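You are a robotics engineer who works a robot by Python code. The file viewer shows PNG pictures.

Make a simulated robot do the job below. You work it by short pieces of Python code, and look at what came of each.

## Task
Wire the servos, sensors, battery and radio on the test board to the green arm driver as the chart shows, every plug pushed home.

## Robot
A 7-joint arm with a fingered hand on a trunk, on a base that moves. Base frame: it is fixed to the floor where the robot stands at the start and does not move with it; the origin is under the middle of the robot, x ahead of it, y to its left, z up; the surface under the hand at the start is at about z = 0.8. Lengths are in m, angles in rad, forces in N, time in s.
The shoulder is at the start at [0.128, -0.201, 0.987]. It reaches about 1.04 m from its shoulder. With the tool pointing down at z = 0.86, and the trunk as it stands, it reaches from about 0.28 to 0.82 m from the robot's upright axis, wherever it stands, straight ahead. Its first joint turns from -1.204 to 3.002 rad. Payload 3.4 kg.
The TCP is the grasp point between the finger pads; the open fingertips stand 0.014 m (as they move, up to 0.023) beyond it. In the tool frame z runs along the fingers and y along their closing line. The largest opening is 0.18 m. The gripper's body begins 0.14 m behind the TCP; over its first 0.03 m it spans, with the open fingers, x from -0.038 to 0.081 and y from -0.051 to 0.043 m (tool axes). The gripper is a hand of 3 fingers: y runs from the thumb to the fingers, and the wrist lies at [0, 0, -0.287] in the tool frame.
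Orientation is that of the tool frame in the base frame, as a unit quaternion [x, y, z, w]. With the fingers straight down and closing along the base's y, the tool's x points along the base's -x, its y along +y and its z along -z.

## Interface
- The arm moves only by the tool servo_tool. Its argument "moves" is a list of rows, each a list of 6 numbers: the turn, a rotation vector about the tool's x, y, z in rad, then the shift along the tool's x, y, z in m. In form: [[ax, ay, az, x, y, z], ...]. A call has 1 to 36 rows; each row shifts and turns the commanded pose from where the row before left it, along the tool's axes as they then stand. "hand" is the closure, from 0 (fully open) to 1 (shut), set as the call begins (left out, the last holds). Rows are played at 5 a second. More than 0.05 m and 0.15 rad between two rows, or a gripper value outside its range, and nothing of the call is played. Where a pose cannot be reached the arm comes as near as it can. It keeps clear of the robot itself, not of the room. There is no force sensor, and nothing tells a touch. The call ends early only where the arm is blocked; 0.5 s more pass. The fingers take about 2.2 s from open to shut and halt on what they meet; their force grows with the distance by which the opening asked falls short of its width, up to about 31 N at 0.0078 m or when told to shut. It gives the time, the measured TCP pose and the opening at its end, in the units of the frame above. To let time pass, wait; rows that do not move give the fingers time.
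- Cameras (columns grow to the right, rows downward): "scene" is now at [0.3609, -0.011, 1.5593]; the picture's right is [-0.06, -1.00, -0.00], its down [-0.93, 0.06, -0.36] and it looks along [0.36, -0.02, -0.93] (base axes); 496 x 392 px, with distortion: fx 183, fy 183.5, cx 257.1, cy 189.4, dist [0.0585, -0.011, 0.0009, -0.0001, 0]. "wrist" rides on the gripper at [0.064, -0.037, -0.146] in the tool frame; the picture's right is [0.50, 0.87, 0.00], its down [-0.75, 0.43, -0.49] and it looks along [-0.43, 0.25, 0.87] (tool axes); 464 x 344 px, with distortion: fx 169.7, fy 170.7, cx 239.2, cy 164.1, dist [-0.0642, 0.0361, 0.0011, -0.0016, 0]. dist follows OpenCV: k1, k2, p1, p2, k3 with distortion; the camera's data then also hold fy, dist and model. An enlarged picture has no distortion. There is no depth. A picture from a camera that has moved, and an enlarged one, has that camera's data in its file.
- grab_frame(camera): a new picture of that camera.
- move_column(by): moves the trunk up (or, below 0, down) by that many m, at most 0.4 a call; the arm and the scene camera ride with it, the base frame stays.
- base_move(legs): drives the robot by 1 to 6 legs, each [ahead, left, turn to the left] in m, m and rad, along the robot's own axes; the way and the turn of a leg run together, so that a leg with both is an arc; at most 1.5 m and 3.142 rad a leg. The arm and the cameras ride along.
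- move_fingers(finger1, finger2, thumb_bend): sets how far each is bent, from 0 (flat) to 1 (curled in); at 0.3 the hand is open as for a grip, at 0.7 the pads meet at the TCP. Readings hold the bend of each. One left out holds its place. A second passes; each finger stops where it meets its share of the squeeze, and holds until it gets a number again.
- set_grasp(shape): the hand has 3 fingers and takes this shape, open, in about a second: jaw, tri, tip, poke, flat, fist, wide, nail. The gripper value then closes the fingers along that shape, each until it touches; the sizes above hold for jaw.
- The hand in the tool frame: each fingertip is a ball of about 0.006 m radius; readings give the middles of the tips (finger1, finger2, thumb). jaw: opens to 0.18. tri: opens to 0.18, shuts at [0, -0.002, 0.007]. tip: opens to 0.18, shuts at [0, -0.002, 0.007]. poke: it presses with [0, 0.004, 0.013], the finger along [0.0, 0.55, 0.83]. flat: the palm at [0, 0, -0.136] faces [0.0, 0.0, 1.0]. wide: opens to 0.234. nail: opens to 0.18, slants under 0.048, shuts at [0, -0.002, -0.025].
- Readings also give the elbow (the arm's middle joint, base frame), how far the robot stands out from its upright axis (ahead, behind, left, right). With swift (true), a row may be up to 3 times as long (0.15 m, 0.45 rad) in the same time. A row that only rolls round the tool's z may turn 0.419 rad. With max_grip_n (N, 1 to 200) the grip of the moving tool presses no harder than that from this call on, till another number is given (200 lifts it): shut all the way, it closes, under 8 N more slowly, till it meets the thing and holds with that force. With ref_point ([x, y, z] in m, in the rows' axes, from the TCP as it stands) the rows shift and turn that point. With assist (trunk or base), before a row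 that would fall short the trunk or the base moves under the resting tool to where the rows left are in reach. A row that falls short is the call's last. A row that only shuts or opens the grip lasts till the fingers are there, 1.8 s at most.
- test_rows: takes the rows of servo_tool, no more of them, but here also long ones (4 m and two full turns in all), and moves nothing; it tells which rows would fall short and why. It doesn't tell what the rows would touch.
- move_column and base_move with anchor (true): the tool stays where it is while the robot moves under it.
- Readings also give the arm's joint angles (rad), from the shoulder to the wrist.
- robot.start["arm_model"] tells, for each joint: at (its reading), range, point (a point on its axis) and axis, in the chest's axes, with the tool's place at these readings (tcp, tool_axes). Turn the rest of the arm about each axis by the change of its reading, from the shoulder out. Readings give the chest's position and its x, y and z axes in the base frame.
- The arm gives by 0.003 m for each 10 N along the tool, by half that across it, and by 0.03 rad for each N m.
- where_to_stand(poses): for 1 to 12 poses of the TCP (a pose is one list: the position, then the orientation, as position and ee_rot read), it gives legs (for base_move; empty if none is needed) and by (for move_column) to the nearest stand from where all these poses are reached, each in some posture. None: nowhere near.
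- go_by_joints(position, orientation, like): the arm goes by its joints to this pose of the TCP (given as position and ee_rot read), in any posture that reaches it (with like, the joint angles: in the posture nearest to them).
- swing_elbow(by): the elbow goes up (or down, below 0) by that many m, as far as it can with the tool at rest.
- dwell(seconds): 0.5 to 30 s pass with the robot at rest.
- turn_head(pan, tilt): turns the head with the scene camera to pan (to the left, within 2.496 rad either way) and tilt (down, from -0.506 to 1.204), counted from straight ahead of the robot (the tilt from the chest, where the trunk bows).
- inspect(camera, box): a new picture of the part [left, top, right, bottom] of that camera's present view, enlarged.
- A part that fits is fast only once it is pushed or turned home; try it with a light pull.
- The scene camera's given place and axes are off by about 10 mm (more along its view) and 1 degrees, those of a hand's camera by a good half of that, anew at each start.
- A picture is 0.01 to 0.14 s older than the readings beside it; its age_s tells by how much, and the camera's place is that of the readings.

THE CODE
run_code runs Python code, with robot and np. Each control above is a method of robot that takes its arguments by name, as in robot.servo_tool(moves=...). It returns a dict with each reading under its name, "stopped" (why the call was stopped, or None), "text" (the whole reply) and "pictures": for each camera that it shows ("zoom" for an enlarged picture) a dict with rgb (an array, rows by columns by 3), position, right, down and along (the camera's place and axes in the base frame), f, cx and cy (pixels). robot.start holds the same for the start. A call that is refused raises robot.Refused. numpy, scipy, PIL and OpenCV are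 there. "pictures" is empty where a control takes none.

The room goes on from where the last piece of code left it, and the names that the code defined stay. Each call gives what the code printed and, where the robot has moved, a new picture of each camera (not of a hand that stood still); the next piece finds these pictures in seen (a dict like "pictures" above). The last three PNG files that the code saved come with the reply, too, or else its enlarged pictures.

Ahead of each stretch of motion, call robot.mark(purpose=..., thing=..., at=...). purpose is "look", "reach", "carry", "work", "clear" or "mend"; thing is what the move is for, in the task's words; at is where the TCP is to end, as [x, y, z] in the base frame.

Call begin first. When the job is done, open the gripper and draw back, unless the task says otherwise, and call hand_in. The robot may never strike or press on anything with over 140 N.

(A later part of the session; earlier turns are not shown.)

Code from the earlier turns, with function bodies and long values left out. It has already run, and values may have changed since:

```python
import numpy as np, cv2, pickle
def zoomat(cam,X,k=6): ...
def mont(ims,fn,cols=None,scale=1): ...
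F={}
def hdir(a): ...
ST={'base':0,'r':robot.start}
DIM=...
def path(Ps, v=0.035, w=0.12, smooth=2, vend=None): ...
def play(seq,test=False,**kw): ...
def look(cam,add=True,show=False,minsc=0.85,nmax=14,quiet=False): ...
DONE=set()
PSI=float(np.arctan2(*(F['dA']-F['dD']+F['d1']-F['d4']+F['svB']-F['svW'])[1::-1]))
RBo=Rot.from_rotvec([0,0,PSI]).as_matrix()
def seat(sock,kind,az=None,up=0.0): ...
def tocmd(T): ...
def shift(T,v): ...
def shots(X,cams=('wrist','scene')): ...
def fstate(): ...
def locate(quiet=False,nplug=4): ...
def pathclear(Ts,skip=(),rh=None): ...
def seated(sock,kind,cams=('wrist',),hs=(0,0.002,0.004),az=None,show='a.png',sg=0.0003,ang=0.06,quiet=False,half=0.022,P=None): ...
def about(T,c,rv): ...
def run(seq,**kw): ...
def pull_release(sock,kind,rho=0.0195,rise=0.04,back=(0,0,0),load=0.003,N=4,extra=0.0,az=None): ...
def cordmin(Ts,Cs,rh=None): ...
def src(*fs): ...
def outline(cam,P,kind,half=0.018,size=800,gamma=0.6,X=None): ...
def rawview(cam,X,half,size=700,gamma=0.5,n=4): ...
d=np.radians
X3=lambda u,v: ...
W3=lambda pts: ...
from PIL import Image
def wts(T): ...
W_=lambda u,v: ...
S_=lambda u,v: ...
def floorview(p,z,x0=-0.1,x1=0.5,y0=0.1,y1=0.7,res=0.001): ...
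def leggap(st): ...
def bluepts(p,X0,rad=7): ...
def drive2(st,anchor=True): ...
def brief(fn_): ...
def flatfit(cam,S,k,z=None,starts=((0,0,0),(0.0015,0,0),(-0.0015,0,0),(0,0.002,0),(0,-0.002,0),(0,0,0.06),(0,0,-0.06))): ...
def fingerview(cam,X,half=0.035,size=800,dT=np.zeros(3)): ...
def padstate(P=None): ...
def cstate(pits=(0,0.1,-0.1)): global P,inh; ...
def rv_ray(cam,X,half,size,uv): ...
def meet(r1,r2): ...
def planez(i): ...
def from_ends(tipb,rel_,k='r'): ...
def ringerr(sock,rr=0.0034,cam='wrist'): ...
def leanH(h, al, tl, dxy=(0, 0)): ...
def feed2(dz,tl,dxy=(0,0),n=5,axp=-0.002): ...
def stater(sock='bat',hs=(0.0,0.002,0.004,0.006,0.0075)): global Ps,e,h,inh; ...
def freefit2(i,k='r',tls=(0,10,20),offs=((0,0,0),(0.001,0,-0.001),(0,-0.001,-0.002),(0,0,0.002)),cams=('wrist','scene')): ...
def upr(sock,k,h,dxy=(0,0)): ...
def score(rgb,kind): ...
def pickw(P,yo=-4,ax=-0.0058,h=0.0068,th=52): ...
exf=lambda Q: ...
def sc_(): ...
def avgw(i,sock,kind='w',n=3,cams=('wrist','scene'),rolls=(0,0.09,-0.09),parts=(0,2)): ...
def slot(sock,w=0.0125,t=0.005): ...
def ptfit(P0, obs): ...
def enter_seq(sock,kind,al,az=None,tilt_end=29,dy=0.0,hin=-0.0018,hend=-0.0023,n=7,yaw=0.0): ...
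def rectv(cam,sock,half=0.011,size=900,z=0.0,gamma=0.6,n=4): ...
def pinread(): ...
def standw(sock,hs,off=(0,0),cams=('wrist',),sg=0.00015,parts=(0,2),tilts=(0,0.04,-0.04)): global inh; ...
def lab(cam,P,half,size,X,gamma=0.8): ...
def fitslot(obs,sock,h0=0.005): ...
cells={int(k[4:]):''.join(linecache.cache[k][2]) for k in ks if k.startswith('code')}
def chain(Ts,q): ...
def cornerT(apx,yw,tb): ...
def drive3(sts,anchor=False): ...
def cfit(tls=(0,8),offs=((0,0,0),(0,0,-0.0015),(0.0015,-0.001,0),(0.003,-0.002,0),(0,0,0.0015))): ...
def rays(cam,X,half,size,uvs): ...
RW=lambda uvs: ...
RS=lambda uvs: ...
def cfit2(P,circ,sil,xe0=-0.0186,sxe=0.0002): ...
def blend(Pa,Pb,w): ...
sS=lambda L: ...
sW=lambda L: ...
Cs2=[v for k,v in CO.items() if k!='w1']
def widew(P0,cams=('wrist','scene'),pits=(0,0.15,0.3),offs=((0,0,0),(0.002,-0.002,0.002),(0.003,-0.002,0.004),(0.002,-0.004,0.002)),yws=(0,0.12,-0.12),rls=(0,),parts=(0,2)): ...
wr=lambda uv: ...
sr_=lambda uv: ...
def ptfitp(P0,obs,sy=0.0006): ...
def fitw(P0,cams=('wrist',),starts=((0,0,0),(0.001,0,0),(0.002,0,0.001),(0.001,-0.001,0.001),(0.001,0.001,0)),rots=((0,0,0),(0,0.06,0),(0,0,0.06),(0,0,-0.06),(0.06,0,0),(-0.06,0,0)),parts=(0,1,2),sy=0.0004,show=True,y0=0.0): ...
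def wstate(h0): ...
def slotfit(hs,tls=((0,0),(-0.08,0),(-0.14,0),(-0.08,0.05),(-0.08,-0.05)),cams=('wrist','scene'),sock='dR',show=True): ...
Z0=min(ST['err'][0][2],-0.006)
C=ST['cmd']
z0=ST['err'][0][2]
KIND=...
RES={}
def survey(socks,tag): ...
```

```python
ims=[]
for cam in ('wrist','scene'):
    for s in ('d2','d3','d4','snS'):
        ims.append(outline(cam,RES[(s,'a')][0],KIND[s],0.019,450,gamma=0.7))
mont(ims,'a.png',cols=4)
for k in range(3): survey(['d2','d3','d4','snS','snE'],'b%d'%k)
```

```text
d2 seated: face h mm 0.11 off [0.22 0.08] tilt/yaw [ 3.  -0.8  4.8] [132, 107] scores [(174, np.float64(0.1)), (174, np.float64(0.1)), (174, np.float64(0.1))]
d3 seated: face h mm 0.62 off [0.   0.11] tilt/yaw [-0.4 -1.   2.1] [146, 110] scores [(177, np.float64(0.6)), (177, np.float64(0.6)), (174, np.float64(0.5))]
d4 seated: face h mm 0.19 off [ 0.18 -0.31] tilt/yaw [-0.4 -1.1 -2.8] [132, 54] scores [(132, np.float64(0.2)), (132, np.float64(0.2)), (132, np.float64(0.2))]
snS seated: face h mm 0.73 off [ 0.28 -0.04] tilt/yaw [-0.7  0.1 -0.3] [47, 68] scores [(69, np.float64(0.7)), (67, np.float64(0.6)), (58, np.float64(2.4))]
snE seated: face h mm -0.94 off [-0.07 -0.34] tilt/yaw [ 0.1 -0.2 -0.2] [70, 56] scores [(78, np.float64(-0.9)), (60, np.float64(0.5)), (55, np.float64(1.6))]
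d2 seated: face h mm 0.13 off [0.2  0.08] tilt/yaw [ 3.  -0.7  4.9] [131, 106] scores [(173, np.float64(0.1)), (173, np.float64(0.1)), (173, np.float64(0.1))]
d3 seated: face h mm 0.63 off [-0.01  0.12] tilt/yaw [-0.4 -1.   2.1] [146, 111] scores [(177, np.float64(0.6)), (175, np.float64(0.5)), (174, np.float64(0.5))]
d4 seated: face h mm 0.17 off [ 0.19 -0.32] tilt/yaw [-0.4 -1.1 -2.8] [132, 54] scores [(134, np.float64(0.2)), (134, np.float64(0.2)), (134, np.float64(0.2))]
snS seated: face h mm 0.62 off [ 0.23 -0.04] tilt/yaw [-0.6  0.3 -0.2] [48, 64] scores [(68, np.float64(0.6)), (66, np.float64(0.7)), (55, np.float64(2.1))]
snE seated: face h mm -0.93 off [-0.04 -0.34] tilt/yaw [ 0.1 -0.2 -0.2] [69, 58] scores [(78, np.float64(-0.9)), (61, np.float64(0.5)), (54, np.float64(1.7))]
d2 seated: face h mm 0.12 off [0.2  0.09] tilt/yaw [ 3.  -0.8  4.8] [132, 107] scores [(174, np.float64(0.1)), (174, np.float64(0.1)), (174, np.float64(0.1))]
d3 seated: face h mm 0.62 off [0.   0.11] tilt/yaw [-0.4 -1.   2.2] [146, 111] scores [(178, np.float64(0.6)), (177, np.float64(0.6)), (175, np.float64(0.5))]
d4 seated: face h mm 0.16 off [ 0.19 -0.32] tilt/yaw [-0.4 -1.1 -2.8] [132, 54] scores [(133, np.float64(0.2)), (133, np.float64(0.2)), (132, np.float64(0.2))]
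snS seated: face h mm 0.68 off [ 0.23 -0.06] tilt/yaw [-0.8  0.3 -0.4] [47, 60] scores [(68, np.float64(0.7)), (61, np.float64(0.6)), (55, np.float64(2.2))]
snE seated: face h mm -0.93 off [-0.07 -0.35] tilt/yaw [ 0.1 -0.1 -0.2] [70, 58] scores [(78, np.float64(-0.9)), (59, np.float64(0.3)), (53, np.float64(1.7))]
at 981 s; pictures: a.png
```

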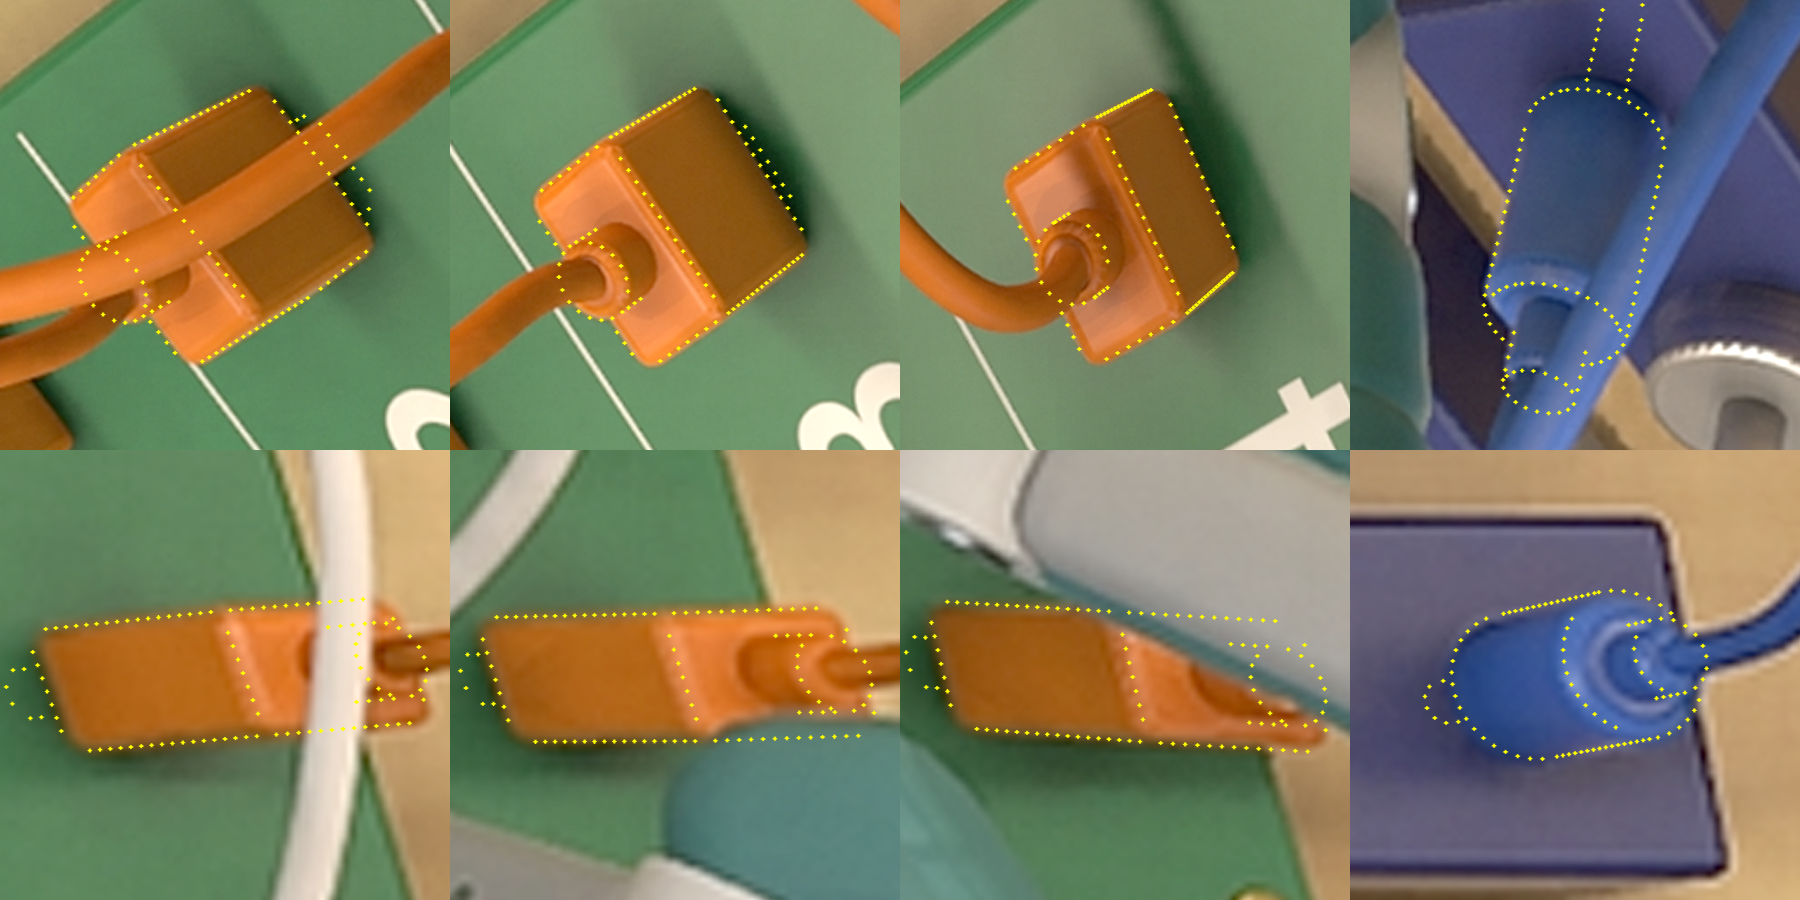

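```python
ims=[]
for cam in ('wrist','scene'):
    for s in ('d1','d2','d3','d4'):
        im=rectv(cam,s,half=0.012,size=460,gamma=0.7,n=4 if cam=='wrist' else 8); ims.append(im)
mont(ims,'a.png',cols=4); print(DIM['o'])
print([ (i,[l_[:160] for l_ in cells[i].split('\n') if "'d3'" in l_][:1]) for i in sorted(cells) if "'d3'" in cells[i]][-14:])
```

```text
ray per mm up [ 1.03 -0.  ]
ray per mm up [ 0.79 -0.  ]
ray per mm up [ 0.56 -0.  ]
ray per mm up [ 0.33 -0.  ]
ray per mm up [ 0.15 -0.83]
ray per mm up [ 0.09 -0.83]
ray per mm up [ 0.03 -0.83]
ray per mm up [-0.03 -0.83]
{'L': 0.0198, 'W': 0.0154, 'T': 0.01, 'tl': 0.007, 'tw': 0.009, 'tt': 0.004}
[(254, ["AL=np.radians(16); Bp=leanT('d3','o',inh,AL,0.007); e=mul(Bp,inh)[0]"]), (255, ["go(Ts,v=0.028,w=0.12); fstate(); e=check('d3','o',sd=0.001); trio('d3','o')"]), (256, ["e=over('d3','o',AL,name='driver socket 3')"]), (257, ["Ps,h,e=press('d3','o',e,0.0055)"]), (258, ["Ps,h,e=press2('d3','o',e,0.007,rho=0.0097)"]), (259, ["Ps,h=pull_release('d3','o',rho=0.021,rise=0.05,back=RBo@[-0.02,0,0],load=0.004,extra=0.0012)"]), (261, ["CO['o1']=cord_fit(seat('svB','o'),seat('d3','o'),[(ps,s1),(pw,w1)],init=[[0.50,-0.14,0.885],[0.50,-0.10,0.91],[0.455,-0.08,0.92],[0.41,-0.07,0.90],[0.38,-0.067,"]), (275, ["mont([gam(view('wrist',F['d3']+[0.01,0,0.02],0.04,700,plug=[(seat('d3','o'),'o')])),gam(view('scene',F['d3']+[0.02,0,0.02],0.05,700,plug=[(seat('d3','o'),'o')])"]), (282, ["for s_ in('d2','d3','d1','svS','svB'):"]), (283, ["Ps,h=standing('d3','o',hs=(0.001,0.003),tilts=(0.1,0.2)); rear(Ps,'d3','o')"]), (284, ["DONE.discard('d3'); S=seat('d3','o',up=0.001); S=shift(S,RBo@[-0.0003,-0.0024,0])"]), (285, ["go(Ts,v=0.015,w=0.08); locate(); look('scene',add=False,quiet=True); err(Tg); fstate(); Ps,h=standing('d3','o',hs=(0.001,),tilts=(0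,0.1)); rear(Ps,'d3','o'); re"]), (286, ["Tc=grip_T(seat('d3','o',up=0.001),'o',np.radians(15),ax=-0.0058,n=0.0013); Tc=shift(Tc,RBo@[0.0002,0.0002,0]); A=ST['tool']; Z0=ST['err'][0][2]"]), (288, ["Ps,h=pull_release('d3','o',rho=0.0195,rise=0.05,back=RBo@[-0.02,0,0],load=0.0045)"])]
at 981 s; pictures: a.png
```

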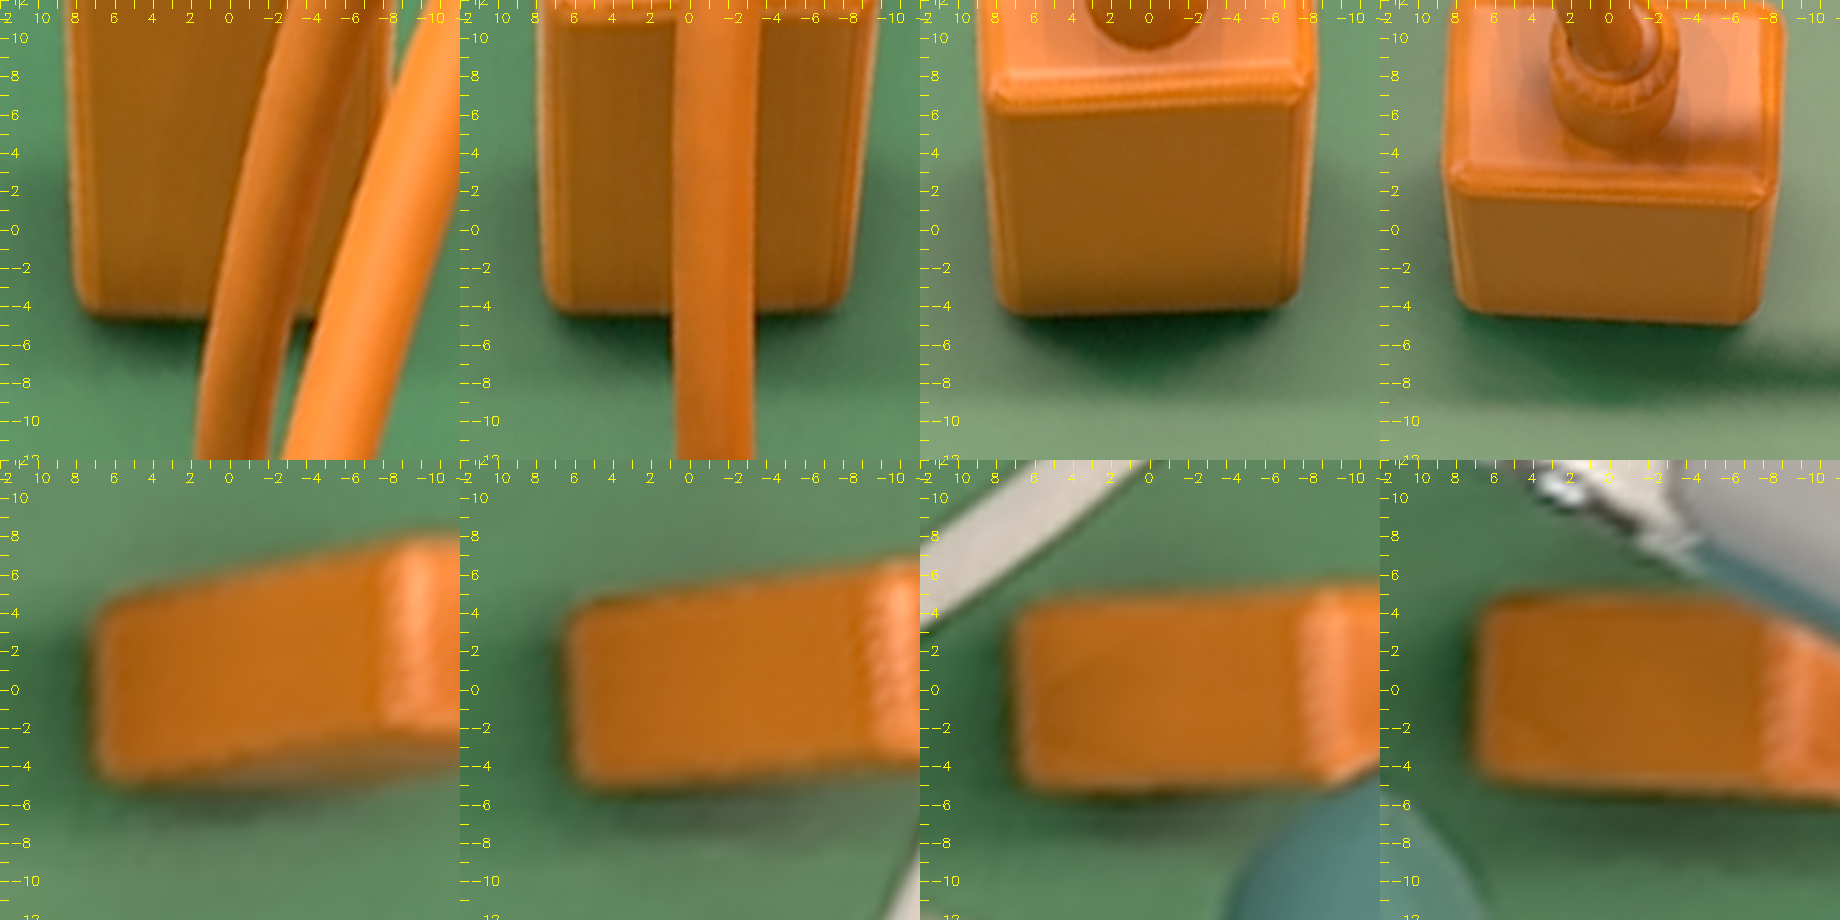

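```python
A=ST['tool']; R1=about(A,A[0],-hdir(PSI+np.pi/2)*d(5))[1]; R2=about(A,A[0],-hdir(PSI+np.pi/2)*d(12))[1]; print(np.degrees(np.arccos(-R2[2,2])))
T1=(A[0]+[-0.006,-0.004,0.04],A[1]); T2=(A[0]+[0.0,-0.025,0.088],R1); T3=(np.array([0.375,-0.13,1.045]),R2)
seq=path([A,T1,T2,T3],0.035,0.12); k=next(i for i,T in enumerate(seq) if T[0][2]>0.975)+1
print(len(seq),k,cordmin([T1,T2,T3],Cs2,[0.0205]*3),pathclear([T1,T2,T3],rh=[0.0205]*3)); t_=play([tocmd(T) for T in seq],test=True); print(t_)
if t_.startswith('every') and np.degrees(np.arccos(-R2[2,2]))>25:
    robot.mark(purpose='clear',thing='the wired test board',at=[float(x) for x in T3[0]])
    run(seq[:k]); run(seq[k:],hand=0.0); print(ST['r']['finger_gap'],ST['r']['joint angles'],ST['r']['elbow']); locate(); look('scene',add=False,quiet=True)
```

```text
30.754644735849023
8 4 (27.8, 'f2.49', 0) (((24.6, 'cab_dR', 'th.0'), 0), 24)
every row is in reach
rows 4 t 982.3 read-cmd mm [-8.8  3.6 -6.8] mrad [-7.  7. -3.] gap 0.0322 bend [0.63, 0.64, 0.63] elbow z 0.9855
rows 4 t 983.8 read-cmd mm [-10.2   2.9  -7.8] mrad [-0.  4. -4.] gap 0.1684 bend [0.33, 0.33, 0.33] elbow z 1.0019
clock: 983.8
position: [0.3741, -0.1302, 1.0443]
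ee_rot: [-0.3, 0.917, -0.052, 0.259]
finger_gap: 0.1684
shape: jaw
bend: [0.33, 0.33, 0.33]
fingertips: [[0.0781, 0.0451, 0.0078], [-0.0783, 0.0448, 0.0068], [0.0002, -0.0909, 0.0061]]
joint angles: [-1.157, 1.155, 2.489, 1.454, -1.459, 2.019, 0.695]
elbow: [0.0318, -0.0826, 1.0019]
joints allow a turn about the tool's z of: [2.269, -3.665]
trunk travel left (down, up): [-0.099, 0.443]
robot x, y, heading: [-0.0684, 0.4642, 0.196]
stands out: [0.401, 0.286, 0.266, 0.776]
chest position: [0.0416, 0.4824, 0.9892]
chest axes: [[0.9089, 0.1852, -0.3736], [-0.197, 0.9804, 0.0067], [0.3676, 0.0675, 0.9275]]
head pan, tilt: [-0.063, 1.201]
0.1684 [-1.157, 1.155, 2.489, 1.454, -1.459, 2.019, 0.695] [0.0318, -0.0826, 1.0019]
locate 2 ['svlS', 'svlB', 'radT'] rms 0.19 sd [0.79 1.1  0.65] vis-read mm [ 1.2  0.2 -0. ] mrad [-1. -0.  1.]
at 984 s; pictures: scene, wrist, 13170_zoom.png, 13171_zoom.png, 13172_zoom.png
```

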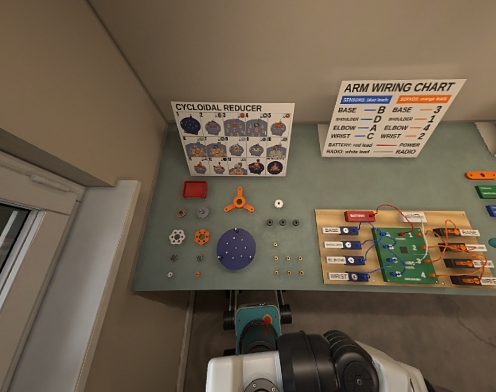

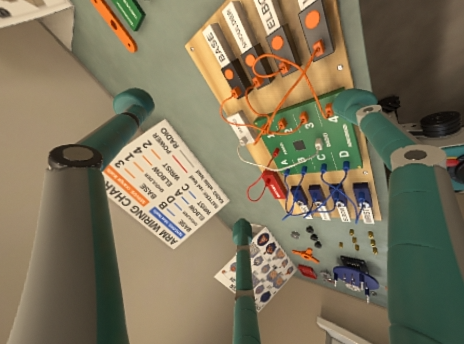

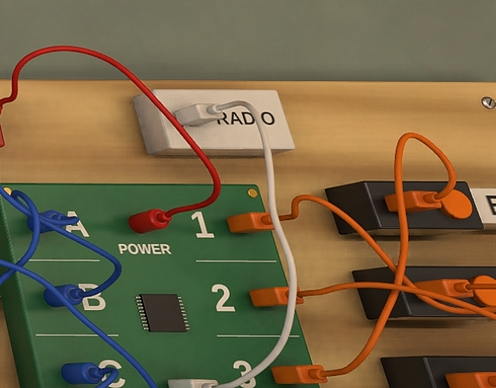

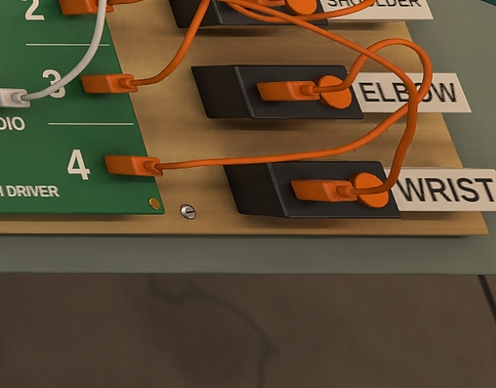

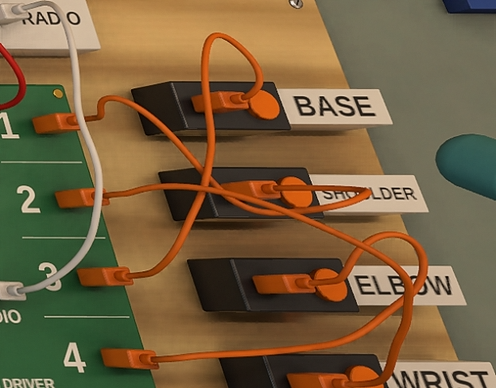

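```python
survey(list(KIND),'c')
def big(cam,X,k,w=1100): 
    p=zoomat(cam,np.array(X),k); return cv2.resize(p['rgb'],(w,int(w*p['rgb'].shape[0]/p['rgb'].shape[1])),interpolation=cv2.INTER_CUBIC)
mont([big('scene',[0.385,0.11,0.86],5,900),big('scene',[0.40,-0.12,0.87],5,900)],'a.png')
mont([big('wrist',[0.385,0.10,0.86],4,900),big('wrist',[0.40,-0.115,0.87],2.6,900)],'b.png')
Image.fromarray(big('scene',[0.88,0.08,0.93],3,1100)).save('c.png')
```

```text
d1 seated: face h mm -0.26 off [0.6  0.02] tilt/yaw [ 0.7 -1.9  5.3] [120, 112] scores [(171, np.float64(-0.3)), (165, np.float64(-0.1)), (161, np.float64(-0.2))]
d2 seated: face h mm 0.11 off [ 0.39 -0.41] tilt/yaw [ 2.2 -1.2  3. ] [178, 107] scores [(216, np.float64(0.1)), (215, np.float64(0.1)), (214, np.float64(0.1))]
d3 seated: face h mm 0.61 off [ 0.23 -0.01] tilt/yaw [-0.1 -0.9  2. ] [179, 141] scores [(240, np.float64(0.6)), (239, np.float64(0.6)), (238, np.float64(0.6))]
d4 seated: face h mm -0.05 off [-0.12 -0.32] tilt/yaw [-0.3  0.7 -3.2] [116, 137] scores [(197, np.float64(-0.1)), (197, np.float64(-0.1)), (196, np.float64(-0.0))]
svB seated: face h mm 0.29 off [ 0.32 -0.26] tilt/yaw [-0.4 -1.5 -2.8] [148, 118] scores [(193, np.float64(0.3)), (193, np.float64(0.3)), (192, np.float64(0.3))]
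svS seated: face h mm 0.34 off [-0.08  0.05] tilt/yaw [-0.2 -0.7 -0.6] [130, 94] scores [(164, np.float64(0.3)), (163, np.float64(0.3)), (162, np.float64(0.3))]
svE seated: face h mm -0.09 off [ 0.17 -0.03] tilt/yaw [-0.6  0.4  1.3] [130, 131] scores [(212, np.float64(-0.1)), (212, np.float64(-0.1)), (211, np.float64(-0.1))]
svW seated: face h mm -0.05 off [ 0.12 -0.34] tilt/yaw [-1.   0.6  1.6] [67, 136] scores [(161, np.float64(-0.1)), (160, np.float64(-0.1)), (160, np.float64(0.0))]
dA seated: face h mm -0.69 off [-0.05 -0.21] tilt/yaw [-0.4 -0.5  4.9] [132, 111] scores [(188, np.float64(-0.7)), (185, np.float64(-0.4)), (185, np.float64(-0.7))]
dB seated: face h mm -0.79 off [ 0.01 -0.32] tilt/yaw [-0.2 -0.1 -5.2] [143, 128] scores [(221, np.float64(-0.8)), (220, np.float64(-0.8)), (219, np.float64(-0.8))]
dC seated: face h mm -0.87 off [ 0.04 -0.42] tilt/yaw [-0.3  0.  -7.9] [144, 138] scores [(235, np.float64(-0.9)), (235, np.float64(-0.9)), (234, np.float64(-0.9))]
dD seated: face h mm -1.0 off [ 0.17 -0.26] tilt/yaw [ -0.7   0.5 -11.4] [146, 141] scores [(231, np.float64(-1.0)), (231, np.float64(-1.0)), (231, np.float64(-1.0))]
snB seated: face h mm -0.91 off [-0.14 -0.17] tilt/yaw [ 0.7  0.9 -0. ] [65, 80] scores [(97, np.float64(-0.9)), (96, np.float64(-0.9)), (70, np.float64(1.6))]
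snS seated: face h mm -0.6 off [ 0.44 -0.37] tilt/yaw [-0.4  0.  -0.2] [66, 70] scores [(95, np.float64(-0.6)), (93, np.float64(-0.7)), (78, np.float64(0.5))]
snE seated: face h mm -0.88 off [-0.01 -0.28] tilt/yaw [ 0.3 -0.2 -0.2] [57, 57] scores [(64, np.float64(-0.9)), (58, np.float64(2.1)), (50, np.float64(1.4))]
snW seated: face h mm -0.6 off [ 0.35 -0.29] tilt/yaw [ 0.5  0.7 -0.2] [59, 60] scores [(70, np.float64(-0.6)), (54, np.float64(1.7)), (41, np.float64(2.9))]
bat seated: face h mm -0.56 off [-0.32 -0.14] tilt/yaw [0.4 0.8 0.8] [71, 86] scores [(113, np.float64(-0.6)), (113, np.float64(-0.8)), (112, np.float64(-0.8))]
dP seated: face h mm -0.47 off [ 0.14 -0.22] tilt/yaw [-0.3  2.5 -6.3] [145, 140] scores [(242, np.float64(-0.5)), (242, np.float64(-0.5)), (242, np.float64(-0.5))]
rad seated: face h mm -0.8 off [-0.3  -0.62] tilt/yaw [-0.1  2.2  2.5] [182, 137] scores [(192, np.float64(-0.8)), (192, np.float64(-0.7)), (190, np.float64(-0.8))]
dR seated: face h mm 0.2 off [0.04 0.12] tilt/yaw [ 0.8 -0.9 -2.5] [142, 136] scores [(210, np.float64(0.2)), (210, np.float64(0.2)), (209, np.float64(0.2))]
at 984 s; pictures: a.png, b.png, c.png
```

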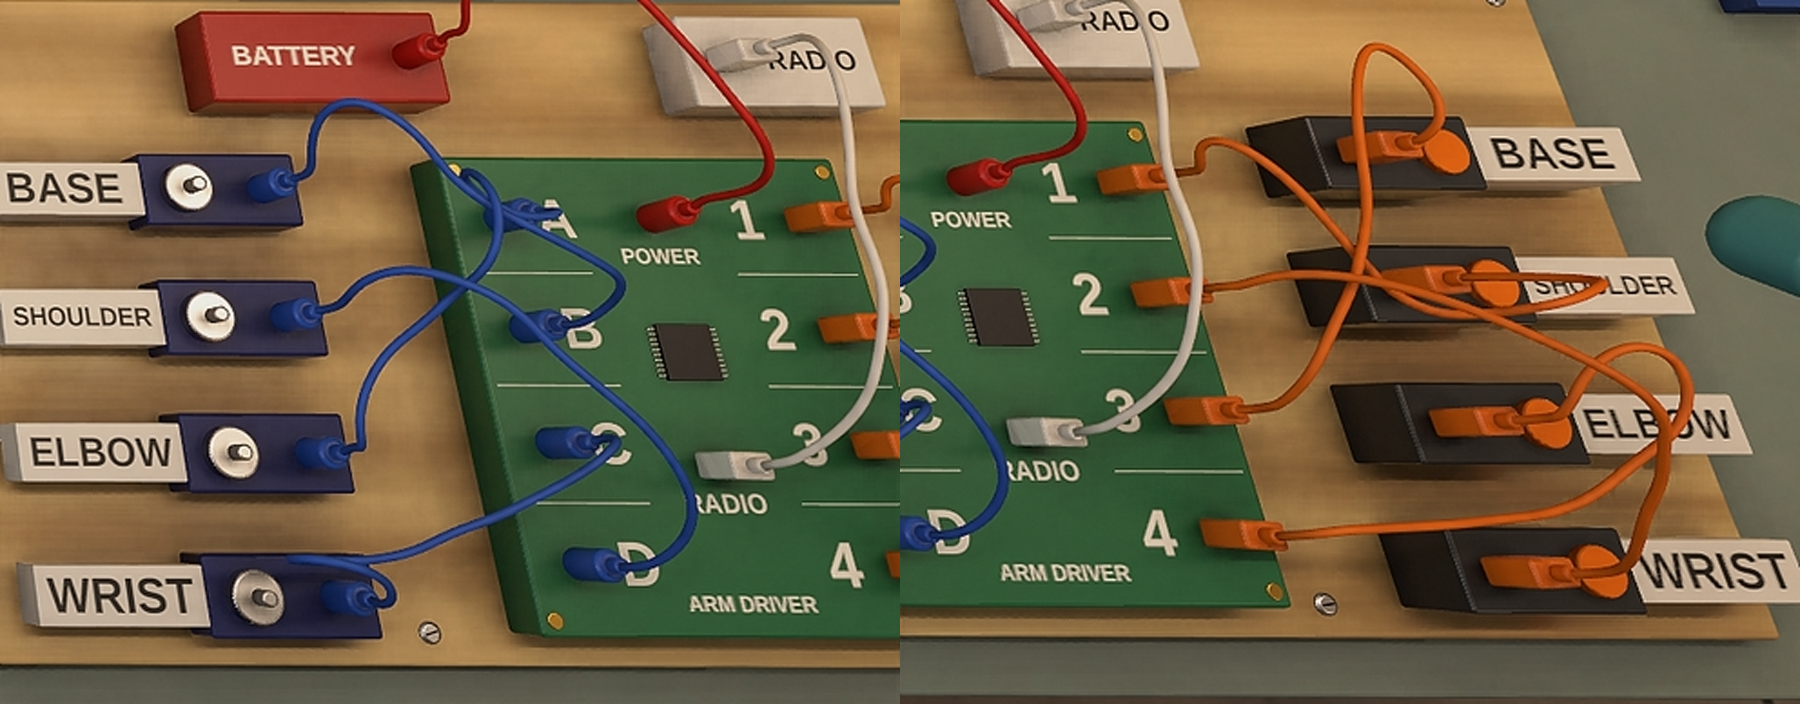

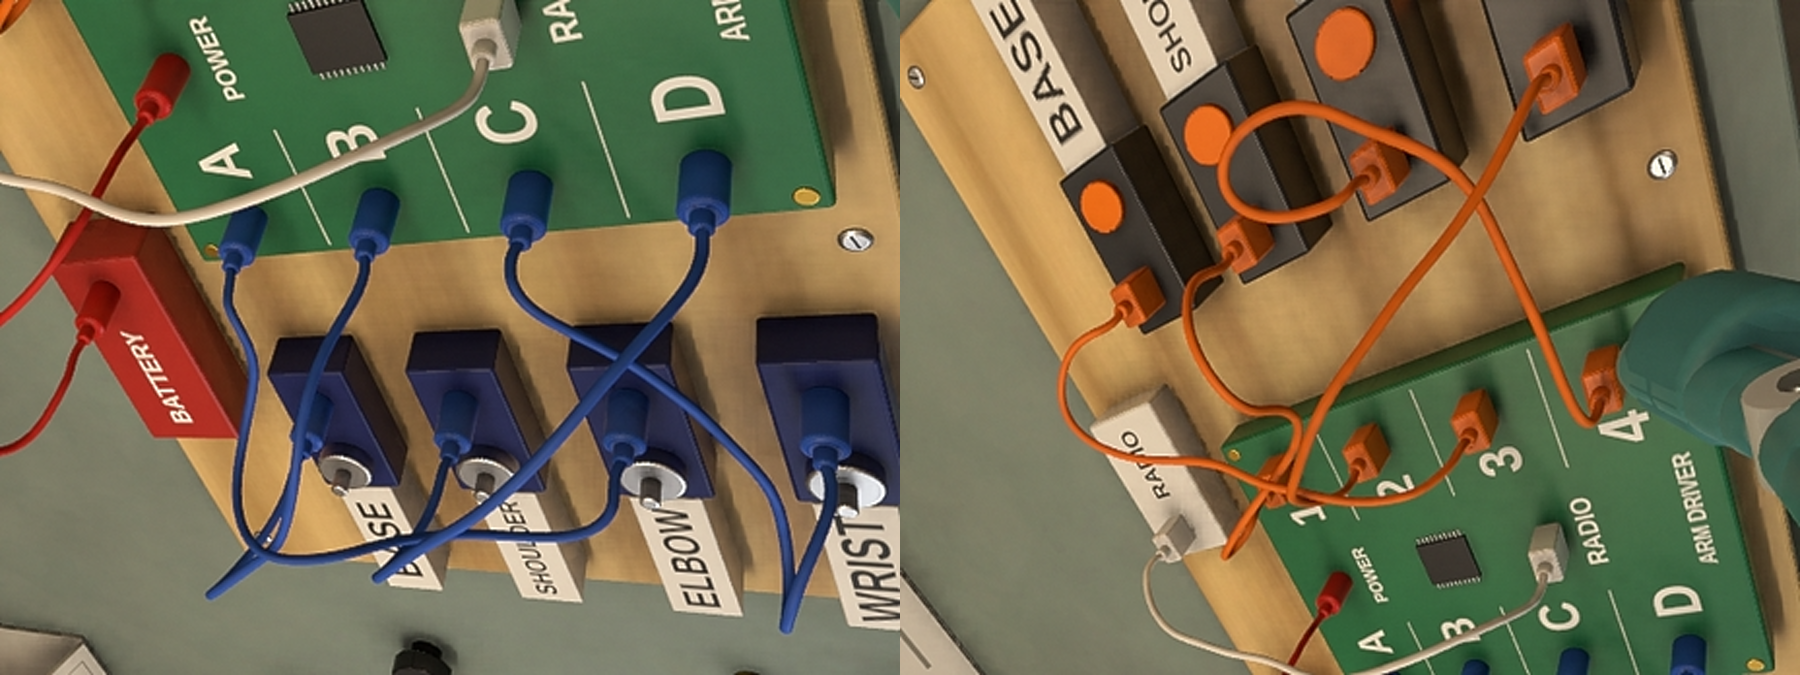

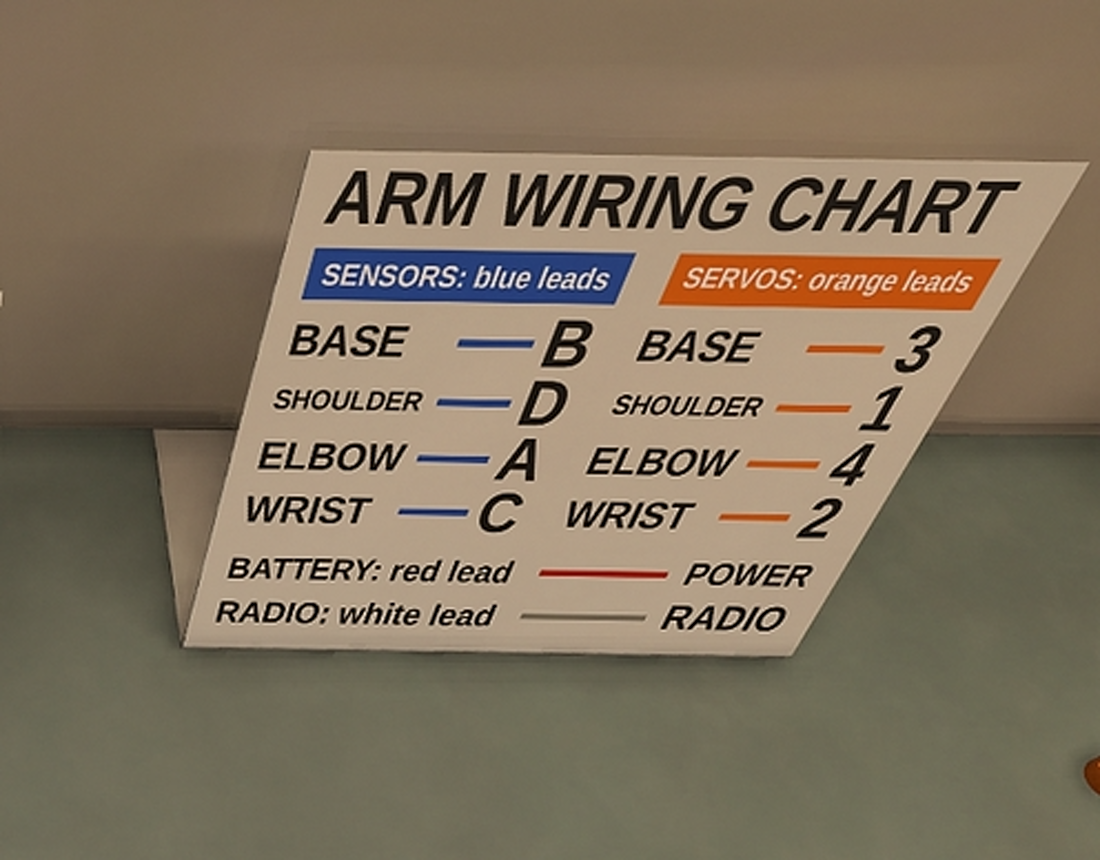

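```python
_shots=shots; rng=np.random.default_rng(1)
def shots_j(X,cams=('wrist','scene'),*a,**k): return _shots(np.array(X)+np.r_[rng.uniform(-0.02,0.02,2),0],cams,*a,**k)
out={}
try:
    shots=shots_j
    for s in ('d1','d2','d3','d4','svB','svS','svE','svW'):
        ST['parts']=(0,2); out[s]=[seated(s,'o',cams=('wrist','scene'),hs=(0,0.0008),show=None,quiet=True)[1]*1e3 for k in range(6)]
finally: shots=_shots
for s,v in out.items(): print(s,np.round(v,2),round(float(np.mean(v)),2))
for i in (286,287,288,289): print('-----',i); print(cells[i][:700])
```

```text
d1 [-0.21 -0.14 -0.16  0.   -0.3  -0.22] -0.17
d2 [0.25 0.21 0.05 0.33 0.18 0.13] 0.19
d3 [0.33 0.49 0.47 0.48 0.32 0.38] 0.41
d4 [-0.09 -0.21 -0.05 -0.13 -0.06 -0.07] -0.1
svB [0.27 0.38 0.29 0.48 0.25 0.38] 0.34
svS [0.1  0.35 0.08 0.19 0.06 0.3 ] 0.18
svE [ 0.04  0.    0.08  0.08 -0.06 -0.06] 0.01
svW [ 0.07  0.21  0.24  0.19 -0.06  0.23] 0.15
----- 286
Tc=grip_T(seat('d3','o',up=0.001),'o',np.radians(15),ax=-0.0058,n=0.0013); Tc=shift(Tc,RBo@[0.0002,0.0002,0]); A=ST['tool']; Z0=ST['err'][0][2]
run([A,between(A,Tc,0.3),between(A,Tc,0.7),Tc,up(Tc,-0.0015),up(Tc,-0.003),up(Tc,-0.0045),up(Tc,-0.006),up(Tc,-0.0068)],hand=hand_for(0.0105),max_grip_n=13); fstate(); print('gives',(ST['err'][0][2]-Z0)*1e3)
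locate(); inh=mul(inv(ST['tool']),seat('d3','o')); Ps,h,e=depth('d3','o',tilts=(0,))
----- 287
import inspect as _i
for f in [pull_release, press, press2, over, enter, take, lower, grasp, lift, reach]:
    print(_i.getsource(f))
print(DONE)
print(ST.keys())
----- 288
fstate()
Ps,h=pull_release('d3','o',rho=0.0195,rise=0.05,back=RBo@[-0.02,0,0],load=0.0045)
print(ST['tool'][0])
----- 289
for f in [topview, refind, retrack, flatP, pick_T, grip_T, top_T, insT, leanT, hover, swing, via, transit, go, run, play, clear, clear2, pathclear, plugpath, cordclear, cordmin, hand_for, seat, arc, about, repivot, nominh, release]:
    print(_i.getsource(f))
print(DIM)
print({k:(np.round(v[0],4) if isinstance(v,tuple) else np.round(v,4)) for k,v in F.items()})
print({k:(np.round(v[0],4), round(float(np.arctan2(v[1][1,0],v[1][0,0])),3)) for k,v in PL.items()})
at 984 s; pictures: 13312_zoom.png, 13313_zoom.png, 13314_zoom.png
```

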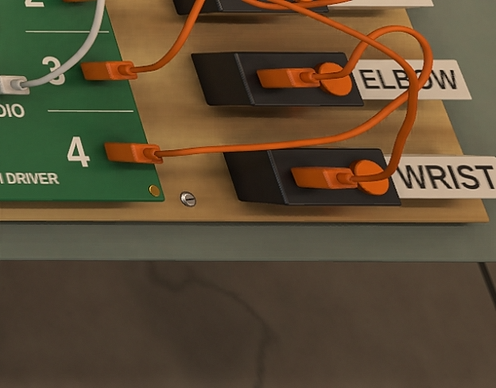

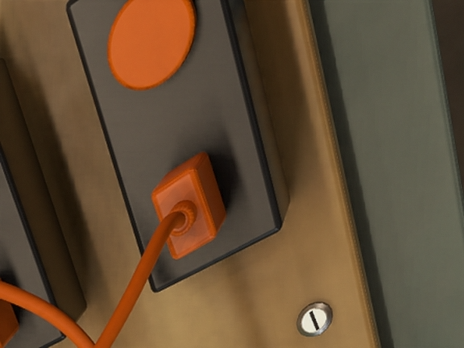

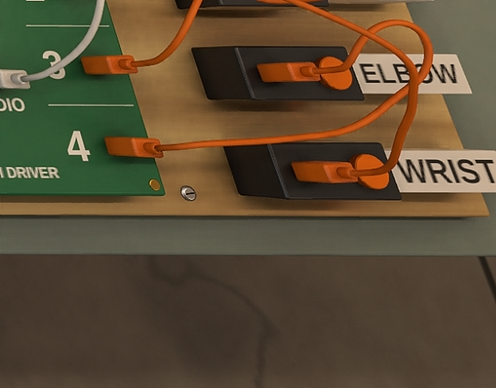

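```python
p0=robot.start['pictures']['scene']; p1=robot.grab_frame(camera='scene')['pictures']['scene']; pw=robot.grab_frame(camera='wrist')['pictures']['wrist']
def rawtop(p,x0=0.24,x1=0.9,y0=-0.75,y1=1.0,res=0.0012,K=(183,183.5,257.1,189.4),dist=(0.0585,-0.011,0.0009,-0.0001,0)):
    xs=np.arange(x1,x0,-res); ys=np.arange(y1,y0,-res); G=np.stack(np.meshgrid(xs,ys,indexing='ij'),-1).reshape(-1,2); Xs=np.c_[G,np.full(len(G),0.803)]
    R=np.array([p['right'],p['down'],p['along']]); c=(Xs-np.array(p['position']))@R.T; x=c[:,0]/c[:,2]; y=c[:,1]/c[:,2]; r2=x*x+y*y; k=1+dist[0]*r2+dist[1]*r2*r2
    u_=(K[0]*x*k+K[2]).reshape(len(xs),-1).astype(np.float32); v_=(K[1]*y*k+K[3]).reshape(len(xs),-1).astype(np.float32); return cv2.remap(np.ascontiguousarray(p['rgb']),u_,v_,cv2.INTER_CUBIC)
Image.fromarray(np.vstack([rawtop(p0),rawtop(p1)])).save('a.png')
```

```text
at 984 s; pictures: a.png
```

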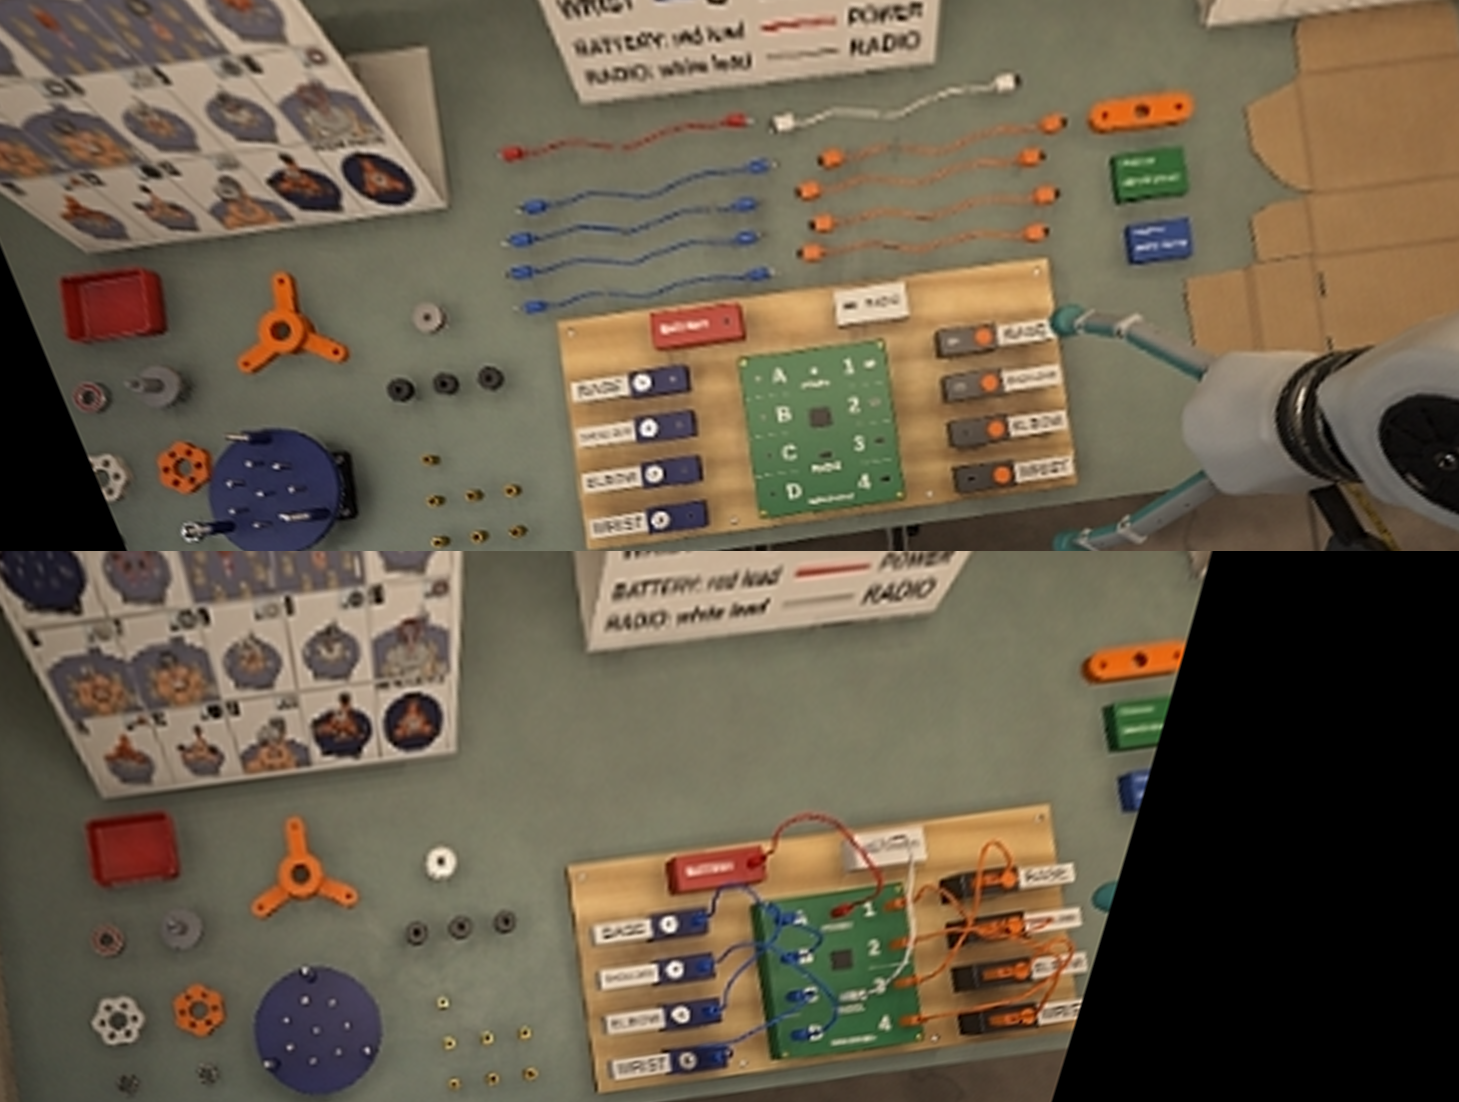

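Request:
hand_in()

```text
Handed in.
```

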